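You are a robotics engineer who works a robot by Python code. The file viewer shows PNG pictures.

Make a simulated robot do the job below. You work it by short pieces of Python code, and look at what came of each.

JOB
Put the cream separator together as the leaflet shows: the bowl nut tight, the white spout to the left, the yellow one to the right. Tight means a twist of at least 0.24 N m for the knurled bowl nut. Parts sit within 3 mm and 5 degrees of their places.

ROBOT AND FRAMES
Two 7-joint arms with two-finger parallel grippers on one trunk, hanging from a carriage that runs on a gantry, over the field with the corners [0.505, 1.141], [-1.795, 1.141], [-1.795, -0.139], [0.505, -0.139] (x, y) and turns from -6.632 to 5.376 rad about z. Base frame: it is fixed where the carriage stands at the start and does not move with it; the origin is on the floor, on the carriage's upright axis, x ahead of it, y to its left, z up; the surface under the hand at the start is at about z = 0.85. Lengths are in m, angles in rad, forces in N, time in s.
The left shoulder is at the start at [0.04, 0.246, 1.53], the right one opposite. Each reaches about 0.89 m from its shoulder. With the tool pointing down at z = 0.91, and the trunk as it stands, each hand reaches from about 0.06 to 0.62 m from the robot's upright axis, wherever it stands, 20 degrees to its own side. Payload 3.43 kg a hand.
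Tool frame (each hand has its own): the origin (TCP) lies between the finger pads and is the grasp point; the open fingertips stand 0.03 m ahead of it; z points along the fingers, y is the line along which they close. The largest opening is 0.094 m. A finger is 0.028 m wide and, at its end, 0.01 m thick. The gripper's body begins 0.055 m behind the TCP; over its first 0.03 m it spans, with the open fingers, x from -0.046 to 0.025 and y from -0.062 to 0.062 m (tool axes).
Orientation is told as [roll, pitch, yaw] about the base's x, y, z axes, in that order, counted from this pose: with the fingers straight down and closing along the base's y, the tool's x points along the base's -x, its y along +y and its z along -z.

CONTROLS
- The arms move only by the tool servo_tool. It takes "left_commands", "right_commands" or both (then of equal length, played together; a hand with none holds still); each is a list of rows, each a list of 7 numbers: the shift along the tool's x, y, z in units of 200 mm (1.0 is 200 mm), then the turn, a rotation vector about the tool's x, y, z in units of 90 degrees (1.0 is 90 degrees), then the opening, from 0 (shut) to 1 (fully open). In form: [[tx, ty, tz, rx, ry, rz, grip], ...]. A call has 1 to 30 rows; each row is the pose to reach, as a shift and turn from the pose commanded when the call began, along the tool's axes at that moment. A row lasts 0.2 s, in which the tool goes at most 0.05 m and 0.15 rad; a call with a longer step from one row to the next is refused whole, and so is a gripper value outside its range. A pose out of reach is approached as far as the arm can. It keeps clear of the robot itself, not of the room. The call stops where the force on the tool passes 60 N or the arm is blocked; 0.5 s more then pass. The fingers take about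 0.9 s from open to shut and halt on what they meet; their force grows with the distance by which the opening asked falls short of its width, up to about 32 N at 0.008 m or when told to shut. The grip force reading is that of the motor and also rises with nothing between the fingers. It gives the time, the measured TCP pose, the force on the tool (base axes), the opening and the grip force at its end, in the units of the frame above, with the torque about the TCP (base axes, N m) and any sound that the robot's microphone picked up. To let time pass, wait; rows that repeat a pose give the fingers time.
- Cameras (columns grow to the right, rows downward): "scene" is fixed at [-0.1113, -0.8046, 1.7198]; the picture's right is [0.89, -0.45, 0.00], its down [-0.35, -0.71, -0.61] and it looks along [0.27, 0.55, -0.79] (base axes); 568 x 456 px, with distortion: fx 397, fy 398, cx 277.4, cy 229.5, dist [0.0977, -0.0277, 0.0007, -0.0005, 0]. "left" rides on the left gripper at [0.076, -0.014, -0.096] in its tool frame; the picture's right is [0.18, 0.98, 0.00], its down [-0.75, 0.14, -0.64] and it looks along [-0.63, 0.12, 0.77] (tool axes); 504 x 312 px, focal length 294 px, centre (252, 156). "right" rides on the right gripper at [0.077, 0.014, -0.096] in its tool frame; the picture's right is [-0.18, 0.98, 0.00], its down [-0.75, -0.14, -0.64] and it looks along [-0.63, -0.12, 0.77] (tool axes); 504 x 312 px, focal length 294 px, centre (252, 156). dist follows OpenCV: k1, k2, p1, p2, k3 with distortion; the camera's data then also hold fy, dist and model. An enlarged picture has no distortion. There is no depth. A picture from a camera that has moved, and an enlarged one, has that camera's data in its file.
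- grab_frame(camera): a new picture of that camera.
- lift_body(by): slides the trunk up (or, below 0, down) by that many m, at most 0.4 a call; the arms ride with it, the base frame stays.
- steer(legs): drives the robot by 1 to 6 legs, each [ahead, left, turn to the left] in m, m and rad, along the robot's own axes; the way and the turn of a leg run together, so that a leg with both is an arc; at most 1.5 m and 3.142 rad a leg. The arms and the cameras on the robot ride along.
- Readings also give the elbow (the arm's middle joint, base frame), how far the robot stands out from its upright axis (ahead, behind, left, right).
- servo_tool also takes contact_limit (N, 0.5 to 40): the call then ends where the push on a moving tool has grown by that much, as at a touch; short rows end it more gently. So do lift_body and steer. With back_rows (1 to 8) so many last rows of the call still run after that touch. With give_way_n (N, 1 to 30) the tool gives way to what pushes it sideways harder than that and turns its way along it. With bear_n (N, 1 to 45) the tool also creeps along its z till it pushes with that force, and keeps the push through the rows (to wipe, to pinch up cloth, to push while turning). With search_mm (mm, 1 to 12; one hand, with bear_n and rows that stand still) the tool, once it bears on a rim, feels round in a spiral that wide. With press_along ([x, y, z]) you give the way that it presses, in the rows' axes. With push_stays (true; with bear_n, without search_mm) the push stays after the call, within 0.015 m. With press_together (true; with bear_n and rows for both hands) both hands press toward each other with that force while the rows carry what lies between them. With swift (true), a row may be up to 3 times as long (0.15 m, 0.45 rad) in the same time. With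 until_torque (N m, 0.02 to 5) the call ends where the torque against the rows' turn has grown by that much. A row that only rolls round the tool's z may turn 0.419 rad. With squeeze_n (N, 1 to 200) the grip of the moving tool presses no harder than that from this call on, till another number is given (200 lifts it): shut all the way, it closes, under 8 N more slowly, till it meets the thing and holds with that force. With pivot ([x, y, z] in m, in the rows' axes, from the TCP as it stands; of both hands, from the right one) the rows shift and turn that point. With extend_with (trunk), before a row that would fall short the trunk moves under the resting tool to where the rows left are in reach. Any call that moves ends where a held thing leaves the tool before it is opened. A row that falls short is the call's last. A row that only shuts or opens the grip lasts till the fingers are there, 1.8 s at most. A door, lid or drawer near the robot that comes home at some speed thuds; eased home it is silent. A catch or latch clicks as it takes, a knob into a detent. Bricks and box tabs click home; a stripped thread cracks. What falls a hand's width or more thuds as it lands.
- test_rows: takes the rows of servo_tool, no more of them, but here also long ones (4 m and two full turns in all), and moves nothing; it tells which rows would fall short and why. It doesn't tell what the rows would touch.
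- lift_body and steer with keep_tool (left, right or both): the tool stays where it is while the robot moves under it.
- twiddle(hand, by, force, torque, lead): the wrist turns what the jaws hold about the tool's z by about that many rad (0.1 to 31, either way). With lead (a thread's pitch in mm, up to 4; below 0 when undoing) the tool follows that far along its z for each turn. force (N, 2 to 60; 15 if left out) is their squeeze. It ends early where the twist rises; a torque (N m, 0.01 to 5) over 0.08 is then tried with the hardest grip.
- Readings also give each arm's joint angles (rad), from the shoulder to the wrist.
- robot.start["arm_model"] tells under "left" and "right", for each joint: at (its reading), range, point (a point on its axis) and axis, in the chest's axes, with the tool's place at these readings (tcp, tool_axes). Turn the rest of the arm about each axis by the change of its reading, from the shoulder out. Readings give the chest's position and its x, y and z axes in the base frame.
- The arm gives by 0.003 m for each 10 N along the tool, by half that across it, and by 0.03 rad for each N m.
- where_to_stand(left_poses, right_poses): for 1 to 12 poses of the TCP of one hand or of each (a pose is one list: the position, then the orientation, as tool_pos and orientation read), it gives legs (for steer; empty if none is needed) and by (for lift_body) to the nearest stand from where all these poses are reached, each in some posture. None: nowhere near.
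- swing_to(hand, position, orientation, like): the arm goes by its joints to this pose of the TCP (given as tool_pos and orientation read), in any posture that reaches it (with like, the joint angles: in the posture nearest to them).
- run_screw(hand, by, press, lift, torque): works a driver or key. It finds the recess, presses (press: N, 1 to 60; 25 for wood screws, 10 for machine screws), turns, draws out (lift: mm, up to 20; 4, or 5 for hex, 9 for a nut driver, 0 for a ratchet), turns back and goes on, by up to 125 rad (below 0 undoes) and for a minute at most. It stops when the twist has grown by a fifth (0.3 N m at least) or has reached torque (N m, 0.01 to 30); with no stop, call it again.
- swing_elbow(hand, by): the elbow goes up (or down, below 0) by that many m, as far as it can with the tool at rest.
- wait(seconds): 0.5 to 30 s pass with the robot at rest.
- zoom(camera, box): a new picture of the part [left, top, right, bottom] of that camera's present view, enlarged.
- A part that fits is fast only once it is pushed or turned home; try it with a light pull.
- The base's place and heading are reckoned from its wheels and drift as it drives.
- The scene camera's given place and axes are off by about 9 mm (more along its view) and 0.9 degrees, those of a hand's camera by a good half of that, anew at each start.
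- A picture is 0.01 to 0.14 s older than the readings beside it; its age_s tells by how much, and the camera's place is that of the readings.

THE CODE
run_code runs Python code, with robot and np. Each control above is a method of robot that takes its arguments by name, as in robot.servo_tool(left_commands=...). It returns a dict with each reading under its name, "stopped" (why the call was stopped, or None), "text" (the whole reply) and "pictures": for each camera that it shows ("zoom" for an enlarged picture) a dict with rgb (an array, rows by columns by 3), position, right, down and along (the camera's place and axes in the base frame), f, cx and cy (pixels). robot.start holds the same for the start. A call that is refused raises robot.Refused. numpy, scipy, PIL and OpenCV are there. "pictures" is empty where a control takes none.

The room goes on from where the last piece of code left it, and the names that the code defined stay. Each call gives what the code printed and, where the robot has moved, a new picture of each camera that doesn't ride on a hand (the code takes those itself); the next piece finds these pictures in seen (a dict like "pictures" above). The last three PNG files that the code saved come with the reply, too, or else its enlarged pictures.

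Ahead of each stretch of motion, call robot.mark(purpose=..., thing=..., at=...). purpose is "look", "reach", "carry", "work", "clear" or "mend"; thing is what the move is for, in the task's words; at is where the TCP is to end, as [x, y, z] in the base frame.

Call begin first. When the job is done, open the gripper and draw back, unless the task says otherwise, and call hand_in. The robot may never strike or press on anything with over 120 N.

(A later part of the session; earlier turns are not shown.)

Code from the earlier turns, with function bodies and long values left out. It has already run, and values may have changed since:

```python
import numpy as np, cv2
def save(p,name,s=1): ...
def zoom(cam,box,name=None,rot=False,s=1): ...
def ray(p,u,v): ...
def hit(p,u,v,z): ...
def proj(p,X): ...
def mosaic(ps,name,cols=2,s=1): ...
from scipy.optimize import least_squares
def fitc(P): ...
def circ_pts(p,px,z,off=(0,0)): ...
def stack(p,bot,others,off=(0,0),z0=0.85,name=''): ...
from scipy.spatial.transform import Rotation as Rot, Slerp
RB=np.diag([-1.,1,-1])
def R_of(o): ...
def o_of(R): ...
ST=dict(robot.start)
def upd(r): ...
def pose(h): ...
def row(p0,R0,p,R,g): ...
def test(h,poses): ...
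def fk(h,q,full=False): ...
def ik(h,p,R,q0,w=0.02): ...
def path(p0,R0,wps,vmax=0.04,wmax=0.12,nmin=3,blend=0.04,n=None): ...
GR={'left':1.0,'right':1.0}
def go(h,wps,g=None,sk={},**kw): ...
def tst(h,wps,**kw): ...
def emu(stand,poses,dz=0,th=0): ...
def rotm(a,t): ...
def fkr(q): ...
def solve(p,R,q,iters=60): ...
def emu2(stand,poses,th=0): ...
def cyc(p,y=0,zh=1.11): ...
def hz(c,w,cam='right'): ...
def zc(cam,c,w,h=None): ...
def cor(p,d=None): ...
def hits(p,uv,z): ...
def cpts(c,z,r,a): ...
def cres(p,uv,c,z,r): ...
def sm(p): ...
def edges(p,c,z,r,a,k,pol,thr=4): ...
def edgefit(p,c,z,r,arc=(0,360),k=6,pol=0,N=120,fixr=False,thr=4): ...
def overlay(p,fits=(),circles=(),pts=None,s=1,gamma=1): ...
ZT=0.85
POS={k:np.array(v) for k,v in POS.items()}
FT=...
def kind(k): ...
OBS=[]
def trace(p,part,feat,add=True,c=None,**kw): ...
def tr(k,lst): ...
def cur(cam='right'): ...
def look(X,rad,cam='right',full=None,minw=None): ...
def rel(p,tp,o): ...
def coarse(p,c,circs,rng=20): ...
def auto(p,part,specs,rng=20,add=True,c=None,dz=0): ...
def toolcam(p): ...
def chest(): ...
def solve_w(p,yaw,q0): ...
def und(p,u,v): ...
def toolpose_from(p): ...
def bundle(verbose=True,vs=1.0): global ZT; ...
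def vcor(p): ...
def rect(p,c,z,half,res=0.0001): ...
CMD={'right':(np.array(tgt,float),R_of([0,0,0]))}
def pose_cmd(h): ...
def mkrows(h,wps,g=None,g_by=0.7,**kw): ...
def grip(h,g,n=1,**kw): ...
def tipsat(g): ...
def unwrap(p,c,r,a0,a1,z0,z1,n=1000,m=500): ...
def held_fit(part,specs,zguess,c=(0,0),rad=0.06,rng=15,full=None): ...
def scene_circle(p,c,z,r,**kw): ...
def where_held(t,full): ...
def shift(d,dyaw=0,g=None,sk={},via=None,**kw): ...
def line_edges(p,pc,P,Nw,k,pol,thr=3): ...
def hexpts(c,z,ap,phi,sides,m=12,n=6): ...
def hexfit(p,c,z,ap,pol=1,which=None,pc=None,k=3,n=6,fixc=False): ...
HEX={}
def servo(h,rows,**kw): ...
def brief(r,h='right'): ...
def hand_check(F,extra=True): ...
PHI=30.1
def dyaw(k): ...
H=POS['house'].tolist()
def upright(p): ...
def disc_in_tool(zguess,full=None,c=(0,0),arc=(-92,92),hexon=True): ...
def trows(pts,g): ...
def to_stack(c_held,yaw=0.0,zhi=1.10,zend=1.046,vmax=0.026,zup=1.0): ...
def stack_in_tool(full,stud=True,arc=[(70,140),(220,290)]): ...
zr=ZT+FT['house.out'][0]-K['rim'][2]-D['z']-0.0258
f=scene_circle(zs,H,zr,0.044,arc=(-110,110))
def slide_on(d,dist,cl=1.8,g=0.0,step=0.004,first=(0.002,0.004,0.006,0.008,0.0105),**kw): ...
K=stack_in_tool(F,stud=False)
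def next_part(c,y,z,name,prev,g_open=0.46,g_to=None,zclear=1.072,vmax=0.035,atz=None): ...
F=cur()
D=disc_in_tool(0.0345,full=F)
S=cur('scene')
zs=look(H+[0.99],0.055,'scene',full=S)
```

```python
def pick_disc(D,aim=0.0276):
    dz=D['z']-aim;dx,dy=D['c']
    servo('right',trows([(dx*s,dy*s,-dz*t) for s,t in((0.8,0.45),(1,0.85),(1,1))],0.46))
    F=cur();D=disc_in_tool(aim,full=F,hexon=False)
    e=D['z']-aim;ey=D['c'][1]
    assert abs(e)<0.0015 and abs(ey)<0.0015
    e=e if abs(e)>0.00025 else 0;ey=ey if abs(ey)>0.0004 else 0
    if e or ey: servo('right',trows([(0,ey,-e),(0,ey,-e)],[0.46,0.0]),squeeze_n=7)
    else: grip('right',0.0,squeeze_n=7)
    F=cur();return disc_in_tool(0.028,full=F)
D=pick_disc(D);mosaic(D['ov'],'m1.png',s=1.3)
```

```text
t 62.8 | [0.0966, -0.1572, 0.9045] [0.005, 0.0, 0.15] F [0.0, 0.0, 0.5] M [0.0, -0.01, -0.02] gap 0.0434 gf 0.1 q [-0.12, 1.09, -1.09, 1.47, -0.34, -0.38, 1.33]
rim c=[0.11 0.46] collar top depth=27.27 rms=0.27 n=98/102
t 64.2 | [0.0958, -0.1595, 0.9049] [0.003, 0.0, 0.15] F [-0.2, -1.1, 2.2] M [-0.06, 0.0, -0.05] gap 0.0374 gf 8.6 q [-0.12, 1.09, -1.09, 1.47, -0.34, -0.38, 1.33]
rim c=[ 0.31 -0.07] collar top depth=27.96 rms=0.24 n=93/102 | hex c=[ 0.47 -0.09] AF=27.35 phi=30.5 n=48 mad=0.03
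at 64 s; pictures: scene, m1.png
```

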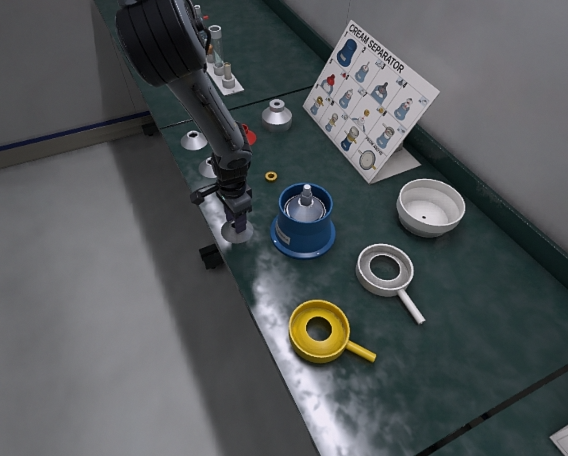

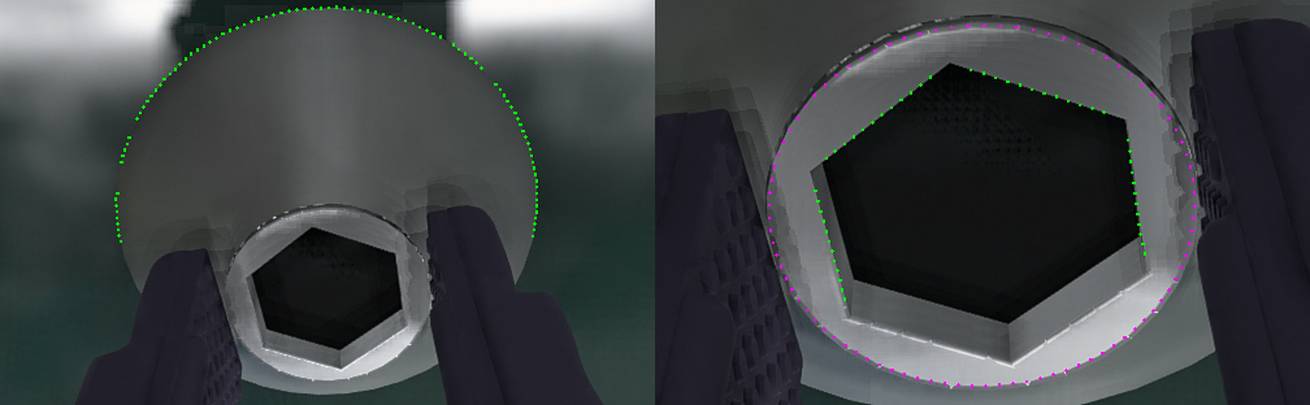

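```python
def carry_disc(D,name,n):
    robot.mark(purpose='carry',thing=name,at=H+[1.0065+0.005*(n-1)])
    to_stack(D['c'],yaw=np.radians((PHI-D['phi']+30)%60-30))
    F=cur();D=disc_in_tool(0.028,full=F);K=stack_in_tool(F);mosaic(K['ov']+D['ov'],'m1.png',s=1.0)
    return D,K
D,K=carry_disc(D,'second disc',2)
```

```text
18 every row is in reach
t 66.0 | [0.1033, -0.1617, 1.0118] [0.0, 0.002, 0.136] F [0.5, -0.1, 0.7] M [0.0, 0.08, -0.03] gap 0.0303 gf 0.0 q [-0.18, 1.39, -1.02, 1.86, -0.41, -0.45, 1.52]
    ['stopped in row 7 (right hand): the held thing left the tool; the commanded pose is now the measured one']
rim c=[-1.7   4.36] collar top depth=34.03 rms=0.51 n=7/102 | hex c=[-1.98  4.27] AF=28.33 phi=32.3 n=9 mad=0.04
housing rim [ 88.75 -56.98  -2.46] (pred [ 133.8 -103.6  -35.4]) n=9/76
at 67 s; pictures: scene, m1.png
```

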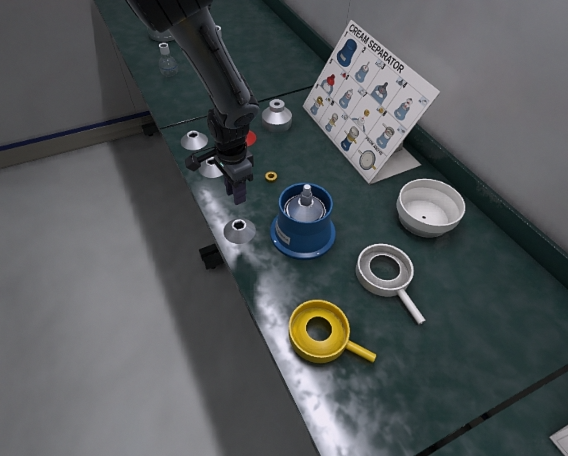

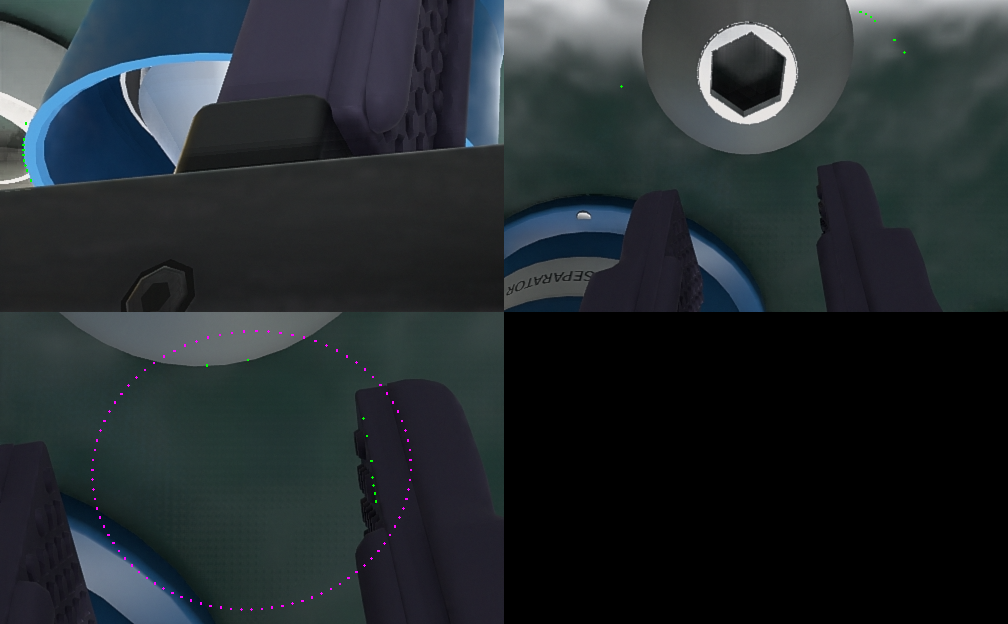

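```python
F=cur();S=cur('scene')
old=POS['d3'].copy()
zs=look(list(old)+[ZT+0.012],0.06,'scene',full=S)
def find_disc(p,c,rng=40):
    c=coarse(p,c,[(ZT+FT['disc.top'][0],FT['disc.top'][1],(0,360),-1),(ZT+FT['disc.bot'][0],FT['disc.bot'][1],(-100,100),0)],rng)
    f=edgefit(p,c,ZT+FT['disc.top'][0],FT['disc.top'][1],k=3,pol=-1);g=edgefit(p,c,ZT+FT['disc.bot'][0],FT['disc.bot'][1],k=3,arc=(-170,170) if p['cam']=='right' else (-110,110))
    h=hexfit(p,f['c'],ZT+FT['disc.top'][0],0.0137)
    print(f['c'].round(4),g['c'].round(4),round(h['phi'],1));return f['c'],h['phi'],overlay(p,[f,g,h])
c1,ph1,o1=find_disc(zs,old)
ph=look(list(c1)+[ZT+0.012],0.055,full=F);c2,ph2,o2=find_disc(ph,c1,10)
print('moved',((c2-old)*1000).round(1),'turned',round(ph2-HEX['d3'],1))
mosaic([o1,o2],'m1.png')
```

```text
[ 0.1011 -0.163 ] [ 0.1011 -0.163 ] 22.7
[ 0.1022 -0.1621] [ 0.1022 -0.1621] 22.7
moved [ 6.5 -4.7] turned -16.0
at 68 s; pictures: m1.png
```

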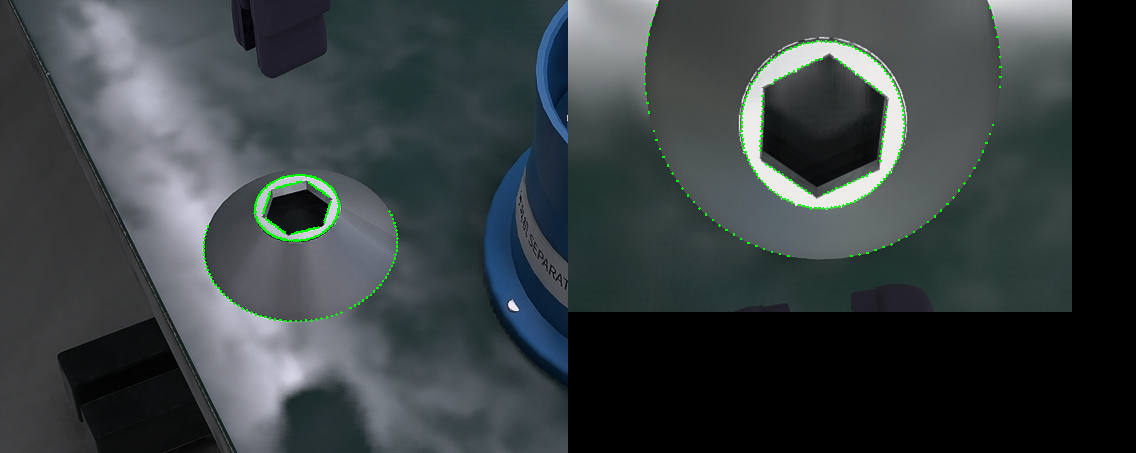

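```python
OBS[:]=[o_ for o_ in OBS if o_['part'] not in()]
C3=(c1+c2)/2;HEX['d3']=22.7
tp,R=toolpose_from(F);pm,Rm=pose('right')
CMD['right']=((tp+pm)/2,Rot.from_matrix([R,Rm]).mean().as_matrix());print(CMD['right'][0],o_of(CMD['right'][1]))
GR['right']=0.0303/0.094
y=dyaw('d3')
robot.mark(purpose='mend',thing='second disc',at=list(C3)+[0.905])
go('right',[(list(C3)+[0.95],y),(list(C3)+[0.912],y)],g=0.46,g_by=0.4,vmax=0.03)
F=cur();D=disc_in_tool(0.0345,full=F);mosaic(D['ov'],'m1.png',s=1.3);print(CMD['right'][0].round(4))
```

```text
[ 0.10350213 -0.16121721  1.01141691] [0.00138021 0.00117115 0.13637488]
t 69.6 | [0.1021, -0.1617, 0.9113] [0.004, 0.004, -0.131] F [-0.2, 0.2, 0.5] M [0.01, -0.01, -0.01] gap 0.0434 gf 0.1 q [-0.16, 1.1, -1.01, 1.48, -0.37, -0.38, 1.59]
rim c=[-0.41 -0.21] collar top depth=34.98 rms=0.29 n=80/102 | hex c=[-0.47 -0.1 ] AF=27.06 phi=30.2 n=35 mad=0.01
[ 0.1017 -0.1625  0.912 ]
at 70 s; pictures: scene, m1.png
```

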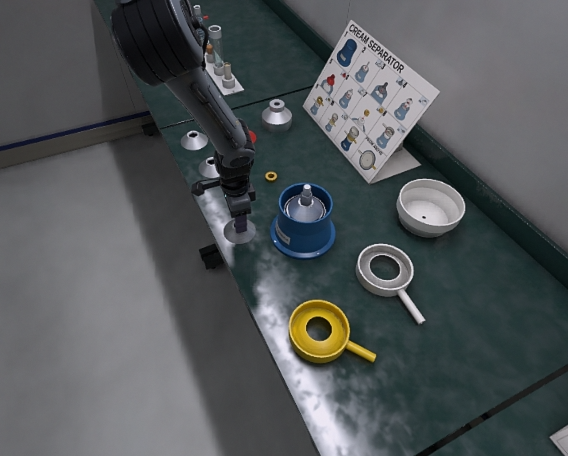

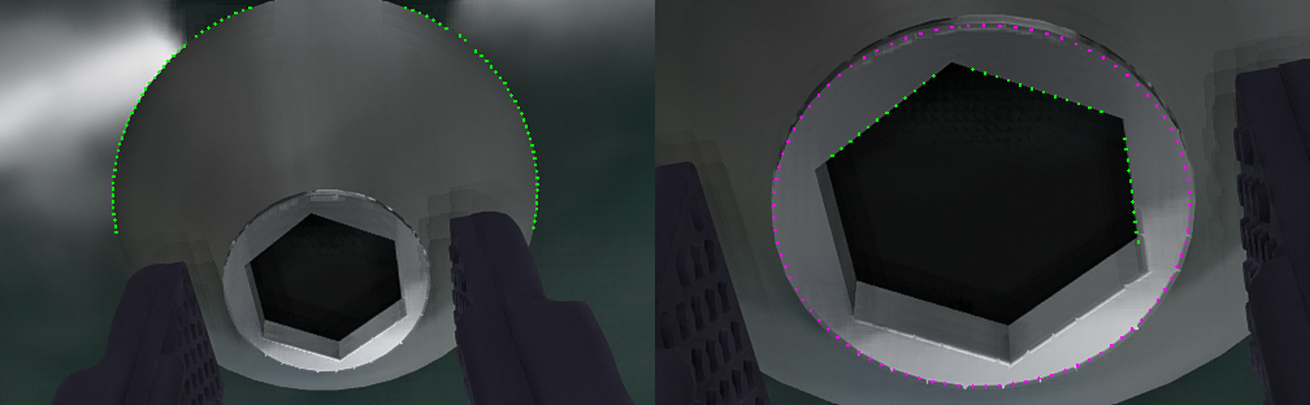

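```python
def lower_to(D,aim):
    dz=D['z']-aim;dx,dy=D['c']
    servo('right',trows([(dx*s,dy*s,-dz*t) for s,t in((0.8,0.45),(1,0.85),(1,1))],0.46))
    F=cur();return disc_in_tool(aim,full=F,hexon=False)
D=lower_to(D,0.0283)
```

```text
t 70.4 | [0.1019, -0.1628, 0.9043] [0.005, 0.004, -0.133] F [-0.1, -0.1, -0.4] M [-0.01, -0.01, 0.02] gap 0.0434 gf 0.0 q [-0.15, 1.08, -1.01, 1.46, -0.36, -0.37, 1.58]
rim c=[-0.22 -0.16] collar top depth=28.51 rms=0.25 n=93/102
at 70 s; pictures: scene, 329_zoom.png
```

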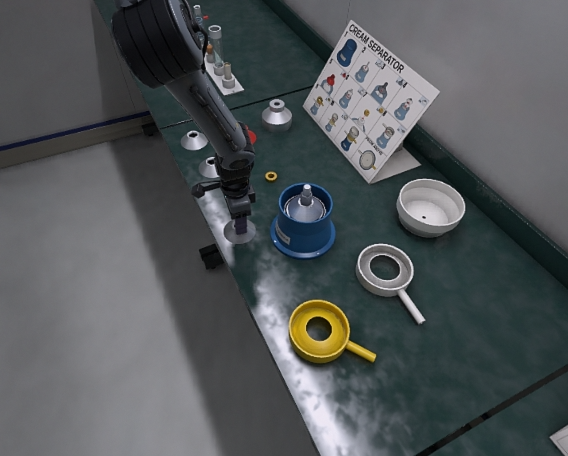

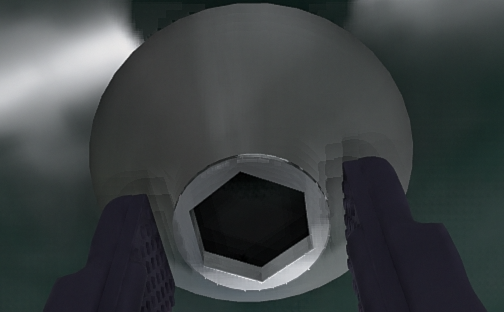

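```python
servo('right',trows([(0,0,-0.0003),(0,0,-0.0003)],[0.46,0.0]),squeeze_n=4)
F=cur();D=disc_in_tool(0.028,full=F);mosaic(D['ov'],'m1.png',s=1.3)
```

```text
t 73.2 | [0.0999, -0.1623, 0.905] [0.004, 0.002, -0.133] F [-0.7, -0.9, 0.6] M [0.02, 0.01, 0.01] gap 0.0377 gf 3.1 q [-0.16, 1.08, -1.01, 1.46, -0.36, -0.38, 1.58]
rim c=[ 1.31 -0.1 ] collar top depth=28.51 rms=0.23 n=100/102 | hex c=[ 1.44 -0.04] AF=27.33 phi=30.5 n=48 mad=0.04
at 73 s; pictures: scene, m1.png
```

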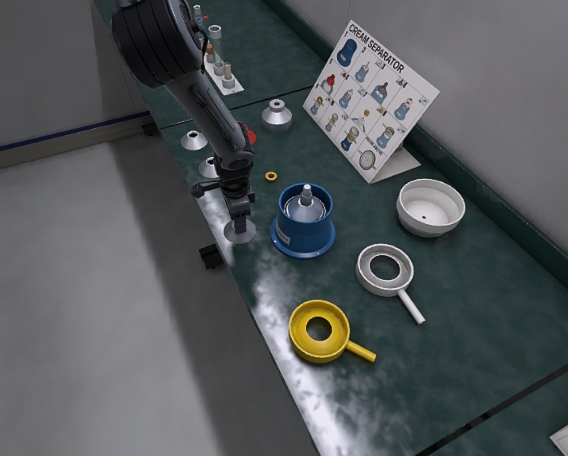

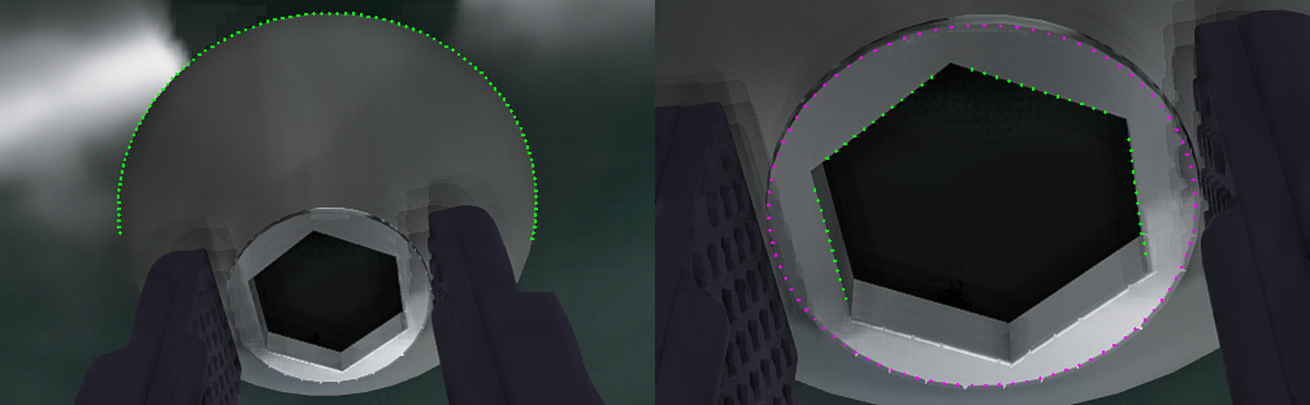

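```python
servo('right',trows([(0,0,z) for z in(0.001,0.003,0.006,0.008)],0.0))
F=cur();D=disc_in_tool(0.0285,full=F)
r=upd(robot.wait(seconds=2));brief(r)
F=cur();D=disc_in_tool(0.0285,full=F);mosaic(D['ov'],'m1.png',s=1.3)
```

```text
t 74.3 | [0.0995, -0.1618, 0.9086] [0.004, 0.002, -0.133] F [1.2, -0.3, -0.3] M [-0.03, -0.02, 0.03] gap 0.0336 gf 0.0 q [-0.16, 1.09, -1.01, 1.47, -0.36, -0.38, 1.58]
    ['stopped in row 4 (right hand): the held thing left the tool; the commanded pose is now the measured one']
rim c=[ 1.83 -0.29] collar top depth=30.70 rms=0.24 n=101/102 | hex c=[1.76 0.25] AF=27.08 phi=31.0 n=36 mad=0.02
t 76.5 | [0.0995, -0.1623, 0.9087] [0.005, 0.002, -0.133] F [0.9, 0.0, 0.0] M [-0.02, 0.01, 0.03] gap 0.0 gf 14.4 q [-0.16, 1.09, -1.01, 1.47, -0.36, -0.38, 1.58]
rim c=[1.87 0.16] collar top depth=30.88 rms=0.23 n=101/102 | hex c=[ 1.58 -0.18] AF=27.98 phi=31.2 n=14 mad=0.02
at 77 s; pictures: scene, m1.png
```

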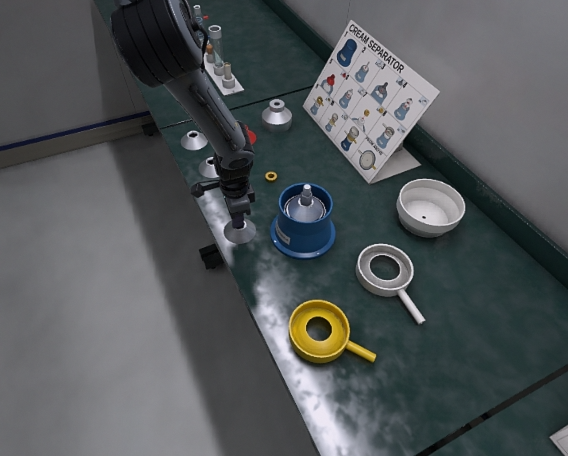

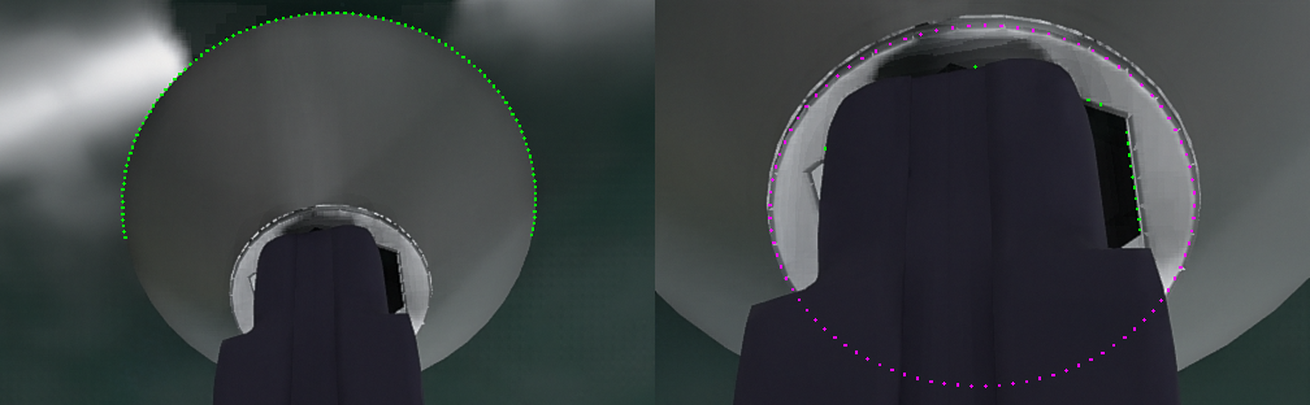

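```python
tp,R=toolpose_from(F);pm,Rm=pose('right')
CMD['right']=((tp+pm)/2,Rot.from_matrix([R,Rm]).mean().as_matrix());print(CMD['right'][0],o_of(CMD['right'][1]))
robot.mark(purpose='mend',thing='second disc',at=list(C3)+[0.90])
grip('right',0.6)
F=cur();D=disc_in_tool(0.0308,full=F,hexon=False)
dx,dy=D['c'];dz=D['z']-0.023
servo('right',trows([(dx*s,dy*s,-dz*t) for s,t in((0.8,0.45),(1,0.85),(1,1))],0.6))
F=cur();D=disc_in_tool(0.023,full=F,hexon=False)
grip('right',0.0,squeeze_n=20)
F=cur();D=disc_in_tool(0.0235,full=F);mosaic(D['ov'],'m1.png',s=1.3)
print('r+depth',ST['right_finger_gap']*500+D['z']*1000)
```

```text
[ 0.09954068 -0.16183384  0.90862558] [ 0.00590255  0.00133767 -0.13146925]
t 77.8 | [0.0995, -0.1623, 0.9087] [0.005, 0.002, -0.133] F [-0.3, 0.1, 0.2] M [0.0, 0.0, 0.0] gap 0.0566 gf 0.1 q [-0.16, 1.09, -1.01, 1.47, -0.36, -0.38, 1.58]
rim c=[1.84 0.18] collar top depth=30.80 rms=0.24 n=93/102
t 78.7 | [0.1027, -0.1623, 0.8996] [0.005, 0.002, -0.131] F [-0.5, 0.4, -0.3] M [0.01, -0.02, -0.01] gap 0.0566 gf 0.0 q [-0.15, 1.06, -1.01, 1.43, -0.36, -0.36, 1.57]
rim c=[-0.58 -0.01] collar top depth=22.28 rms=0.27 n=93/102
t 80.0 | [0.1034, -0.1625, 0.9037] [0.007, -0.004, -0.133] F [-0.9, 1.3, 10.5] M [0.01, 0.03, 0.0] gap 0.0411 gf 12.7 q [-0.15, 1.07, -1.01, 1.44, -0.36, -0.37, 1.57]
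rim c=[-0.95  0.05] collar top depth=25.78 rms=0.27 n=92/102 | hex c=[-0.77  0.17] AF=27.34 phi=30.9 n=47 mad=0.03
r+depth 46.33055485087763
at 80 s; pictures: scene, m1.png
```

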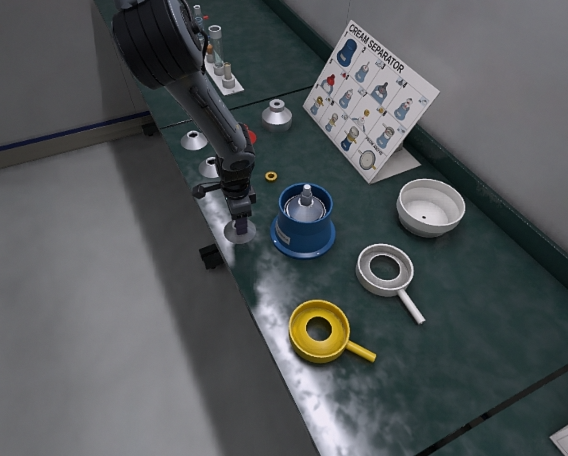

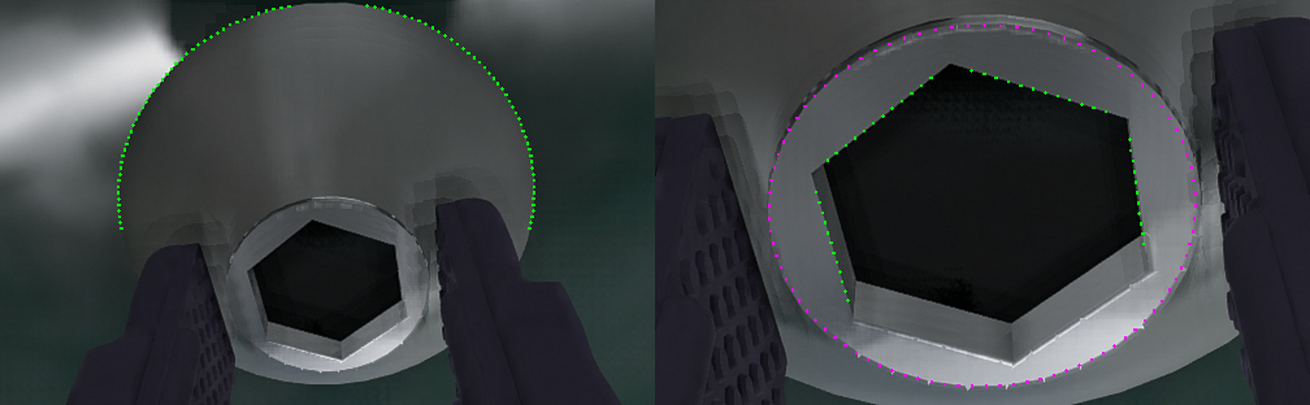

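```python
servo('right',trows([(0,0,z) for z in(0.001,0.002,0.003,0.004,0.0048,0.0048,0.0048)],0.0),squeeze_n=5)
F=cur();D=disc_in_tool(0.0275,full=F);mosaic(D['ov'],'m1.png',s=1.3)
print('r+depth',ST['right_finger_gap']*500+D['z']*1000)
```

```text
t 81.9 | [0.1016, -0.1625, 0.9035] [0.001, -0.002, -0.132] F [-0.4, -0.1, 0.3] M [-0.01, -0.03, -0.02] gap 0.0373 gf 3.8 q [-0.16, 1.08, -1.01, 1.46, -0.36, -0.38, 1.58]
    ['stopped in row 7 (right hand): the held thing left the tool; the commanded pose is now the measured one']
rim c=[-0.04 -0.02] collar top depth=27.79 rms=0.25 n=101/102 | hex c=[0.05 0.02] AF=27.22 phi=31.1 n=36 mad=0.03
r+depth 46.44331279131609
at 82 s; pictures: scene, m1.png
```

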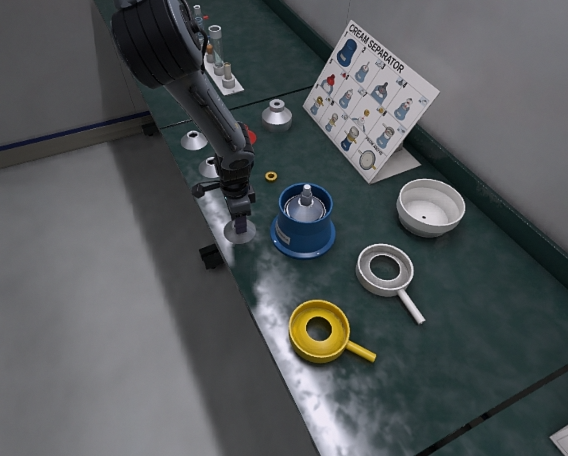

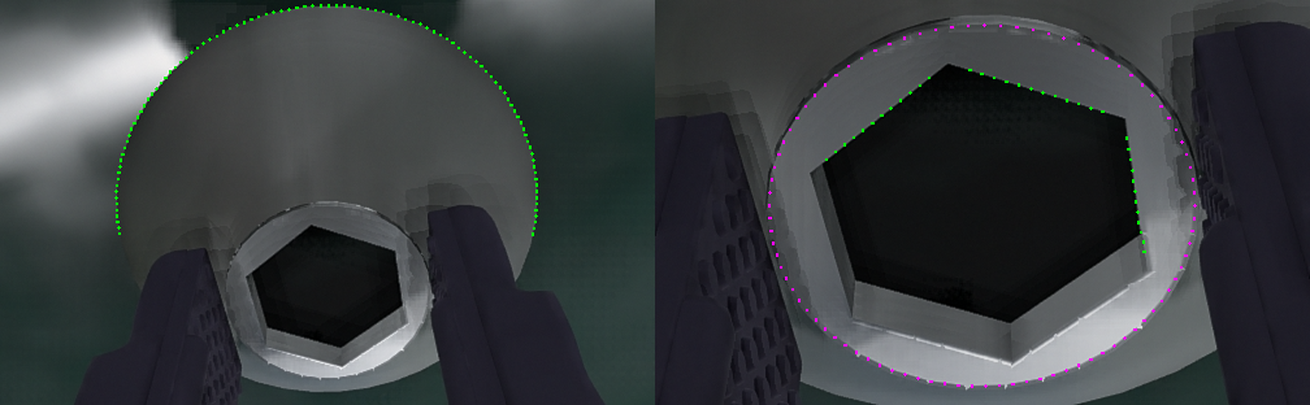

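```python
tp,R=toolpose_from(F);pm,Rm=pose('right')
CMD['right']=((tp+pm)/2,Rot.from_matrix([R,Rm]).mean().as_matrix())
r=servo('right',trows([(0,0,z) for z in(0.0,0.0005,0.0015,0.003,0.005,0.006)],0.0))
F=cur();D=disc_in_tool(0.028,full=F);mosaic(D['ov'],'m1.png',s=1.3)
```

```text
t 83.3 | [0.1015, -0.1633, 0.9086] [0.002, -0.002, -0.132] F [-0.1, 0.0, -0.7] M [0.02, -0.04, -0.03] gap 0.0271 gf 0.1 q [-0.16, 1.09, -1.01, 1.47, -0.36, -0.38, 1.58]
    ['stopped in row 6 (right hand): the held thing left the tool; the commanded pose is now the measured one']
rim c=[0.54 0.24] collar top depth=30.82 rms=0.27 n=96/102 | hex c=[0.26 0.5 ] AF=27.47 phi=45.8 n=31 mad=0.01
at 84 s; pictures: scene, m1.png
```

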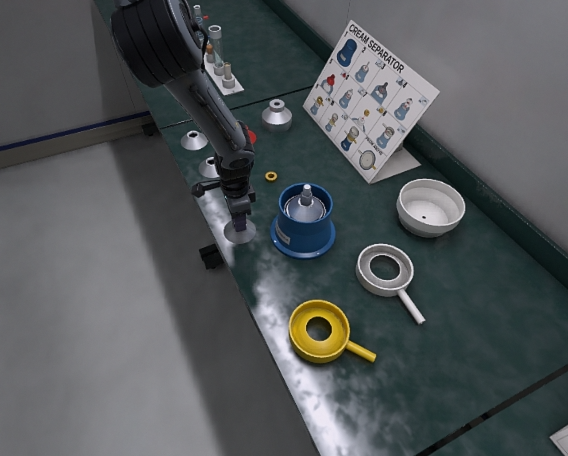

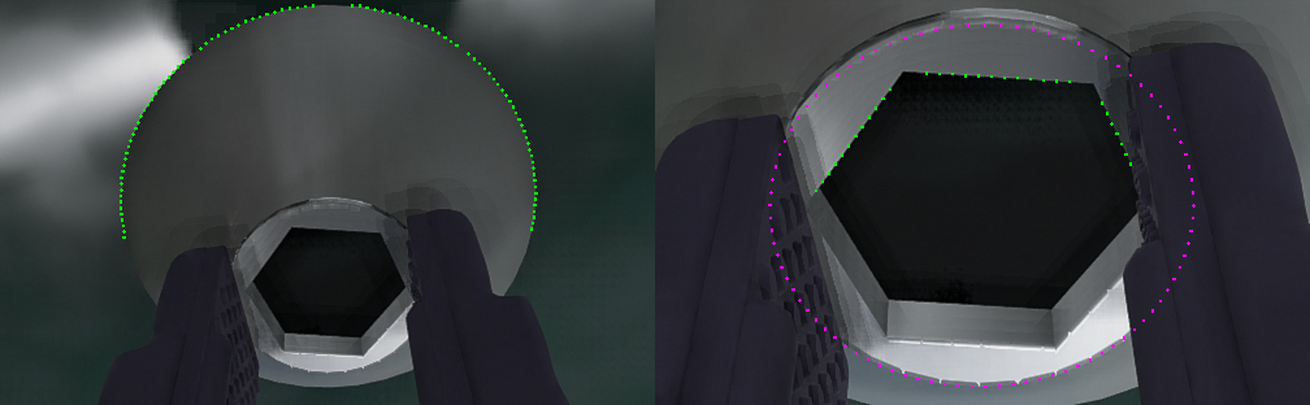

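```python
F=cur();tp,R=toolpose_from(F);pm,Rm=pose('right')
CMD['right']=((tp+pm)/2,Rot.from_matrix([R,Rm]).mean().as_matrix());print(CMD['right'][0],o_of(CMD['right'][1]))
grip('right',0.46)
F=cur();D=disc_in_tool(0.0308,full=F)
D=lower_to(D,0.0276)
```

```text
[ 0.10103335 -0.16326591  0.90827956] [ 0.00339586 -0.00183172 -0.13125136]
t 85.7 | [0.1015, -0.1637, 0.9083] [0.002, -0.002, -0.132] F [0.6, 0.4, 0.1] M [-0.01, -0.02, 0.0] gap 0.0429 gf 0.0 q [-0.16, 1.09, -1.0, 1.47, -0.36, -0.38, 1.58]
rim c=[0.39 0.88] collar top depth=30.62 rms=0.25 n=91/102 | hex c=[0.57 0.95] AF=27.36 phi=45.8 n=36 mad=0.01
t 86.6 | [0.1018, -0.1628, 0.9037] [0.002, -0.001, -0.133] F [0.1, -0.3, 0.2] M [-0.02, -0.01, -0.02] gap 0.0429 gf 0.0 q [-0.16, 1.08, -1.01, 1.45, -0.36, -0.38, 1.58]
rim c=[-0.08  0.07] collar top depth=27.72 rms=0.24 n=101/102
at 87 s; pictures: scene, 369_zoom.png, 370_zoom.png, 373_zoom.png
```

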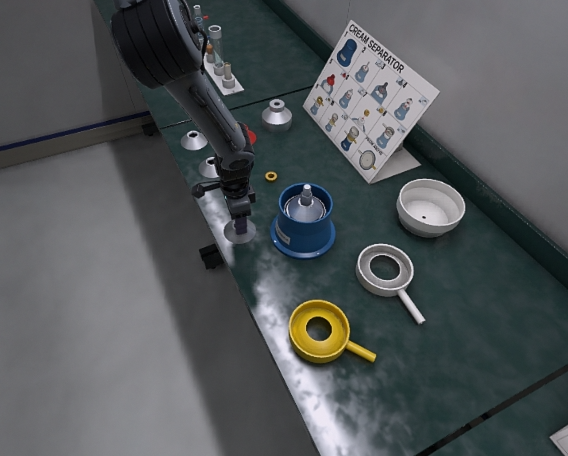

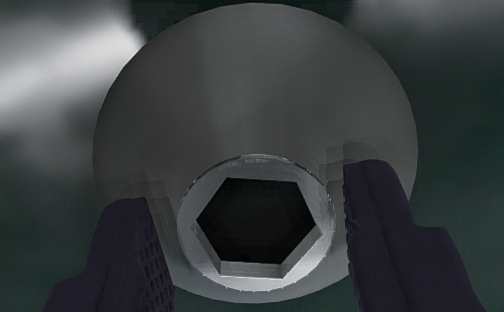

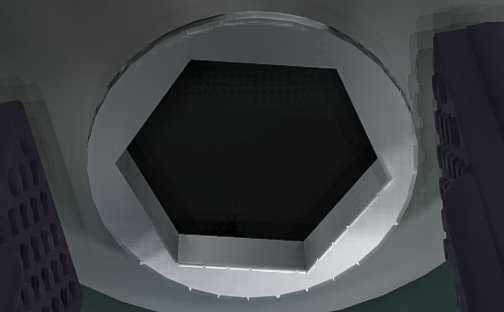

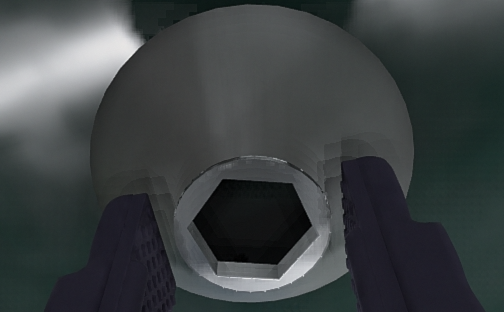

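```python
servo('right',trows([(0,0,-0.0003),(0,0,-0.0003)],[0.46,0.0]),squeeze_n=9)
F=cur();D=disc_in_tool(0.0275,full=F);mosaic(D['ov'],'m1.png',s=1.3)
print('r+depth',ST['right_finger_gap']*500+D['z']*1000)
```

```text
t 87.6 | [0.102, -0.1628, 0.9039] [0.002, -0.001, -0.133] F [-0.1, -0.9, -0.1] M [-0.02, 0.02, 0.01] gap 0.0364 gf 7.8 q [-0.16, 1.08, -1.0, 1.46, -0.36, -0.38, 1.58]
rim c=[-0.33 -0.03] collar top depth=27.82 rms=0.24 n=94/102 | hex c=[-0.13  0.05] AF=27.36 phi=45.2 n=36 mad=0.01
r+depth 46.02481980643937
at 88 s; pictures: scene, m1.png
```

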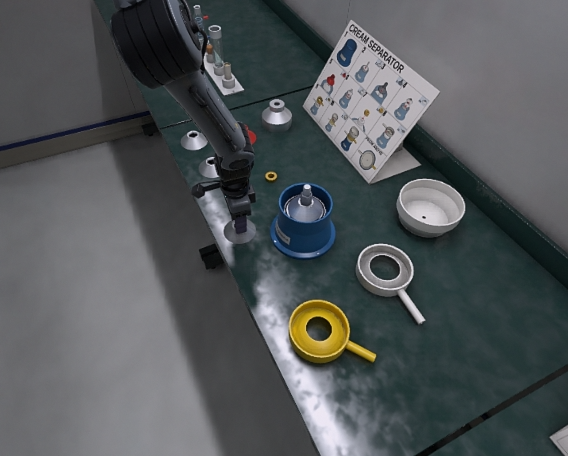

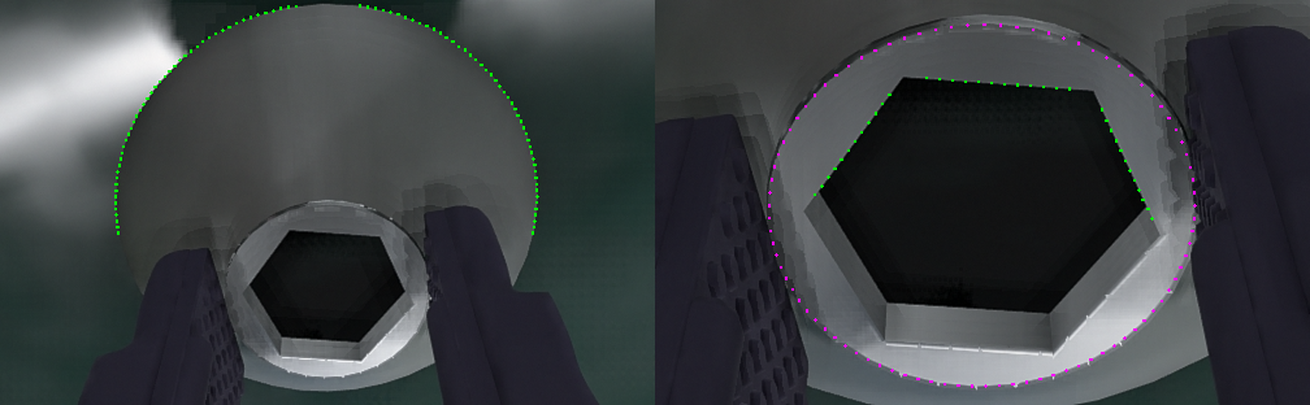

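```python
r=servo('right',trows([(0,0,z) for z in(0.001,0.003,0.006,0.008)],0.0))
F=cur();D=disc_in_tool(0.028,full=F)
if not r['stopped']:
    r=upd(robot.wait(seconds=1.5));brief(r)
    F=cur();D=disc_in_tool(0.028,full=F)
mosaic(D['ov'],'m1.png',s=1.3)
```

```text
t 88.9 | [0.1026, -0.1623, 0.9131] [0.001, -0.003, -0.132] F [-0.4, 0.0, 0.7] M [0.03, 0.01, 0.02] gap 0.0364 gf 7.8 q [-0.17, 1.1, -1.0, 1.49, -0.36, -0.39, 1.59]
rim c=[-0.4   0.04] collar top depth=27.84 rms=0.20 n=90/102 | hex c=[-0.17  0.04] AF=27.36 phi=45.0 n=36 mad=0.01
t 90.4 | [0.1027, -0.1623, 0.913] [0.001, -0.003, -0.132] F [-0.7, -0.3, -0.3] M [0.0, -0.02, -0.01] gap 0.0364 gf 8.1 q [-0.17, 1.1, -1.0, 1.49, -0.36, -0.39, 1.59]
rim c=[-0.42  0.05] collar top depth=27.85 rms=0.19 n=90/102 | hex c=[-0.17  0.03] AF=27.36 phi=45.0 n=36 mad=0.01
at 90 s; pictures: scene, m1.png
```

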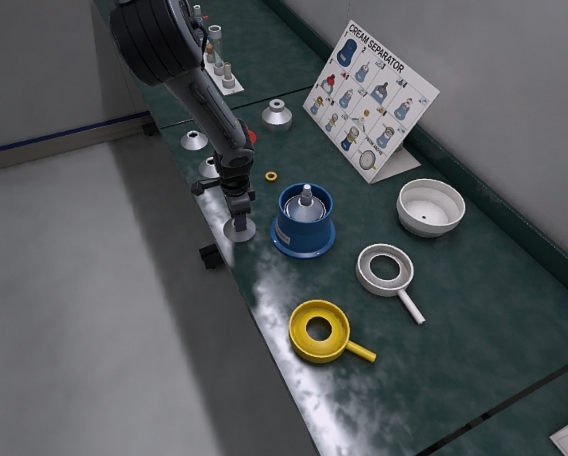

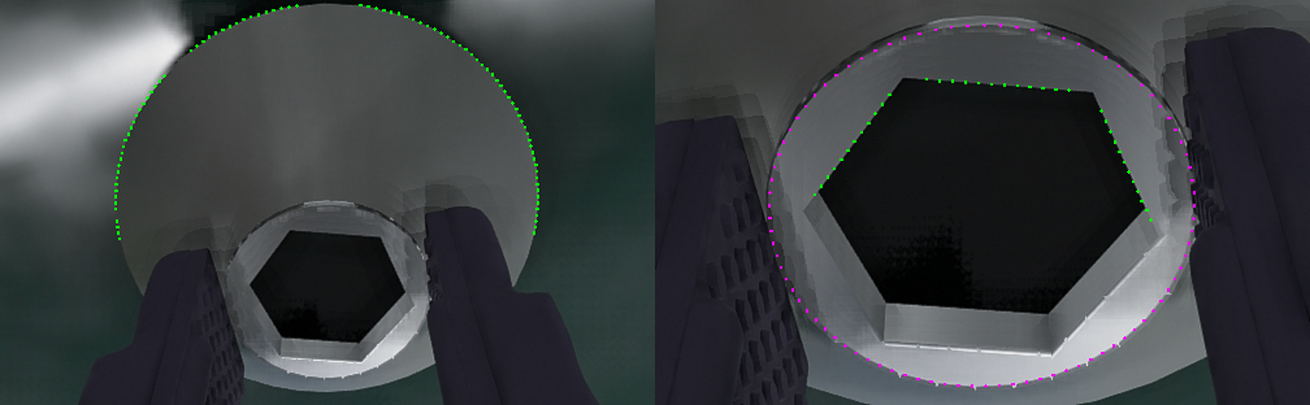

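```python
def shank_phi(show=None):
    S=cur('scene');zs=look(H+[0.995],0.025,'scene',full=S,minw=45)
    f=hexfit(zs,POS['house'],0.9468+0.0606-0.005,0.013,pol=0,which=lambda a:a<70,k=2)
    g=hexfit(zs,POS['house'],0.9468+0.0606,0.0112,pol=0,which=lambda a:a<100,k=2)
    print('shank',f['c'].round(4),round(f['ap']*2000,1),round(f['phi'],1),f['n'],'top',g['c'].round(4),round(g['ap']*2000,1),round(g['phi'],1),g['n'])
    if show: mosaic([overlay(zs,[f,g]),rect(zs,POS['house'],1.0024,0.022,0.0001)],show)
    return f
f=shank_phi('z1.png')
```

```text
shank [ 0.2524 -0.2442] 24.7 39.0 24 top [ 0.2521 -0.2435] 22.3 43.8 26
at 90 s; pictures: z1.png
```

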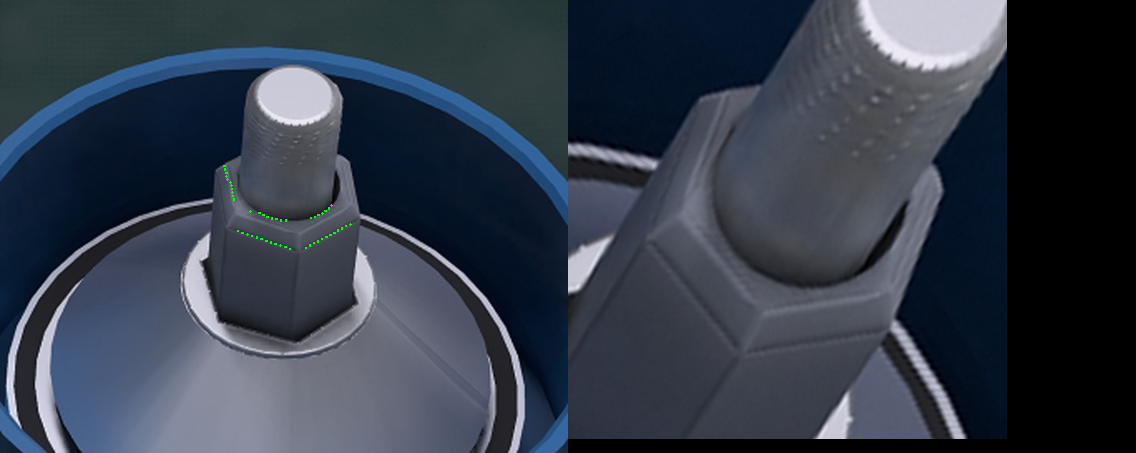

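```python
PHI=39.6
def carry_disc(D,name,n,vmax=0.024):
    robot.mark(purpose='carry',thing=name,at=H+[1.0065+0.005*(n-1)])
    r=to_stack(D['c'],yaw=np.radians((PHI-D['phi']+30)%60-30),vmax=vmax)
    assert not r['stopped']
    F=cur();D=disc_in_tool(0.028,full=F);K=stack_in_tool(F);mosaic(K['ov']+D['ov'],'m1.png',s=1.0)
    return D,K
D,K=carry_disc(D,'second disc',2)
```

```text
19 every row is in reach
t 94.4 | [0.2534, -0.2439, 1.0457] [-0.004, 0.005, -0.092] F [0.1, -0.6, 0.2] M [-0.01, 0.0, 0.0] gap 0.0364 gf 8.4 q [0.06, 1.27, -0.73, 1.52, -0.9, -0.27, 1.65]
rim c=[-0.4   0.05] collar top depth=27.61 rms=0.25 n=88/102 | hex c=[-0.37  0.1 ] AF=27.24 phi=45.0 n=32 mad=0.01
housing rim [ -0.8    0.2  -69.11] (pred [ -1.2  -1.3 -69.9]) n=58/76 | stud [-1.11  0.66] r=7.52 n=100 rms=0.42
at 94 s; pictures: scene, m1.png
```

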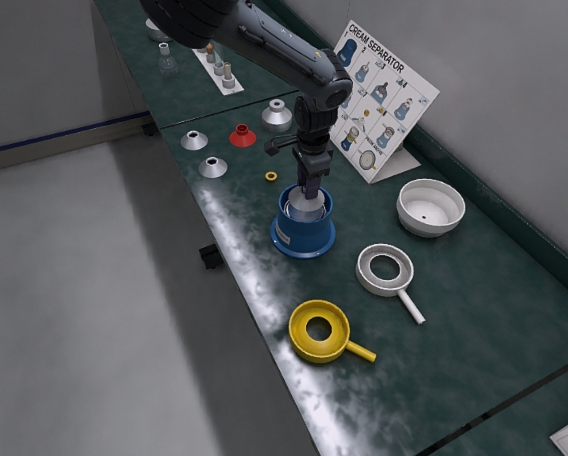

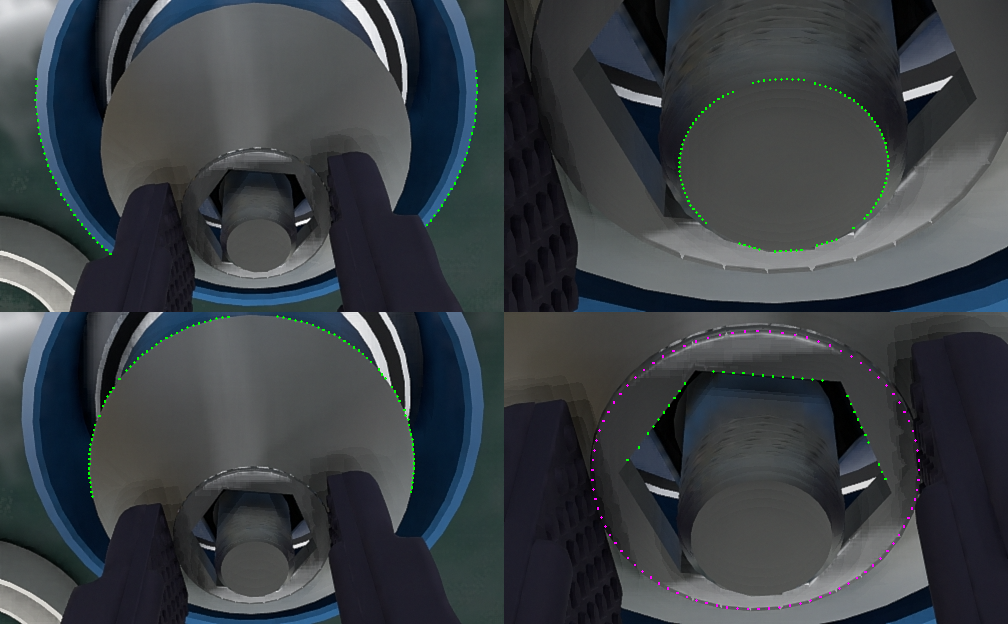

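```python
def seat_disc(D,K,n,d=None):
    ztop=ZT+FT['house.out'][0]-K['rim'][2]-D['z']
    dist=ztop-(0.978+0.005*(n-1))
    if d is None: d=(K['rim'][:2]+K['stud'])/2-D['hc']
    print('collar top now',round(ztop,4),'travel',round(dist,4),'lateral',(np.array(d)*1000).round(2))
    zs_=[0.002,0.004,0.006,0.008,0.0105]
    while zs_[-1]<dist-0.007: zs_.append(zs_[-1]+0.004)
    zs_=[z for z in zs_ if z<dist-0.0035]+[dist-0.002,dist-0.0008,dist,dist+0.0006]
    r=servo('right',trows([(d[0],d[1],-z) for z in zs_],0.0),contact_limit=2.0)
    F=cur();D=disc_in_tool(0.0278,full=F,hexon=False);K=stack_in_tool(F,stud=False)
    zt=ZT+FT['house.out'][0]-K['rim'][2]-D['z'];print('collar top z',round(zt,4),'expected',0.978+0.005*(n-1));save(F,'R1.png',2)
    return zt
zt=seat_disc(D,K,2,d=(-0.0003,0.0002))
```

```text
collar top now 1.0178 travel 0.0348 lateral [-0.3  0.2]
t 97.6 | [0.2534, -0.2429, 1.0117] [-0.004, 0.005, -0.092] F [-0.4, 0.0, 0.2] M [0.01, -0.01, 0.01] gap 0.0364 gf 7.8 q [0.08, 1.18, -0.76, 1.41, -0.86, -0.29, 1.57]
    ["stopped in row 13 (right hand): the force on the tool changed by as much as was asked; the commanded pose now lies on the row's line, as far along as the tool got"]
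rim c=[-1.66  0.31] collar top depth=28.21 rms=0.62 n=51/102
housing rim [ -0.93  -0.07 -35.81] (pred [ -1.7  -1.4 -35.5]) n=50/76
collar top z 0.9839 expected 0.983
at 98 s; pictures: scene, R1.png
```

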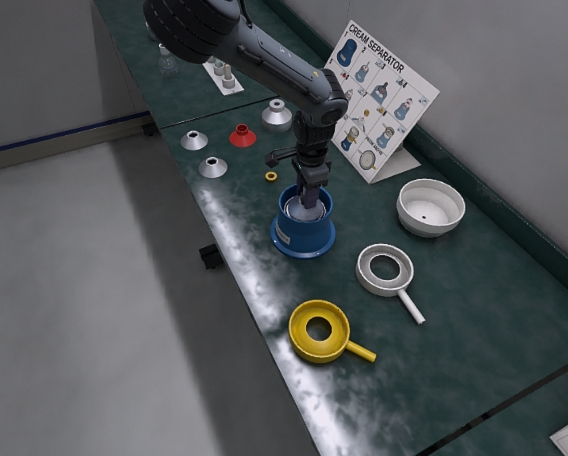

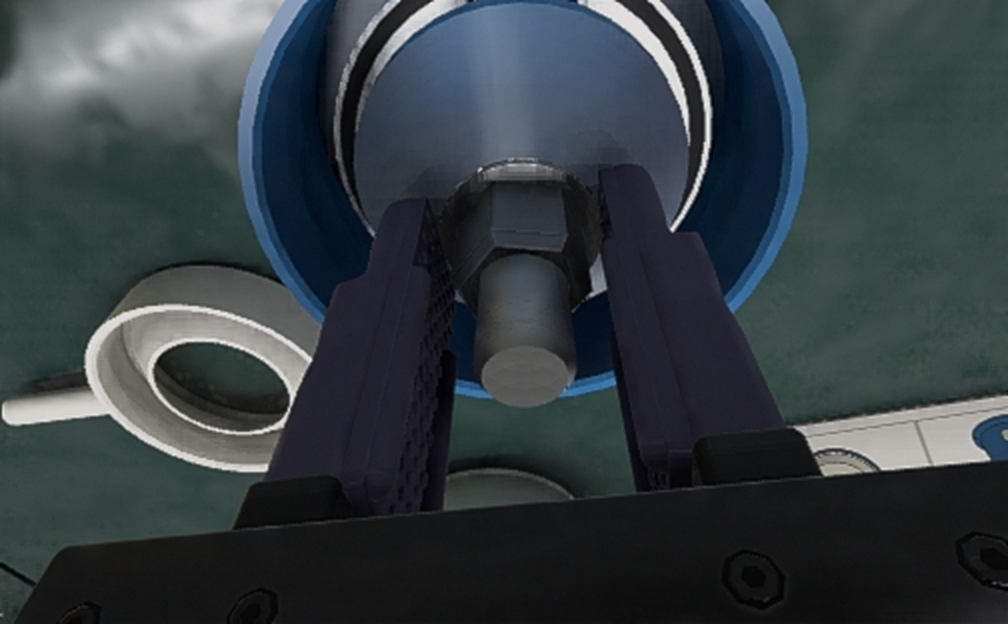

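```python
def flat_yaw(k): return np.radians((HEX[k]-45+30)%60-30)
next_part(POS['d2'],flat_yaw('d2'),0.911,'third disc','second disc',atz=0.905)
F=cur();D=disc_in_tool(0.0335,full=F);mosaic(D['ov'],'m1.png',s=1.3);print(CMD['right'][0].round(4))
f=shank_phi('z1.png')
```

```text
18 every row is in reach yaw -16.1
t 98.1 | [0.2534, -0.243, 1.0117] [-0.004, 0.005, -0.092] F [0.0, -0.2, -0.4] M [-0.01, 0.03, 0.04] gap 0.0434 gf 0.1 q [0.08, 1.18, -0.76, 1.41, -0.86, -0.29, 1.57]
t 102.2 | [0.1252, 0.1007, 0.9104] [-0.005, 0.001, -0.276] F [0.8, 0.3, -0.6] M [-0.01, 0.0, 0.01] gap 0.0434 gf 0.1 q [-0.03, 0.67, -1.12, 1.61, -0.43, -0.94, 1.85]
rim c=[-0.13 -0.54] collar top depth=33.55 rms=0.25 n=86/102 | hex c=[-0.04 -0.74] AF=27.37 phi=44.8 n=35 mad=0.02
[0.1238 0.099  0.911 ]
shank [ 0.2526 -0.243 ] 26.5 43.1 27 top [ 0.2521 -0.2443] 23.3 39.4 32
at 102 s; pictures: scene, m1.png, z1.png
```

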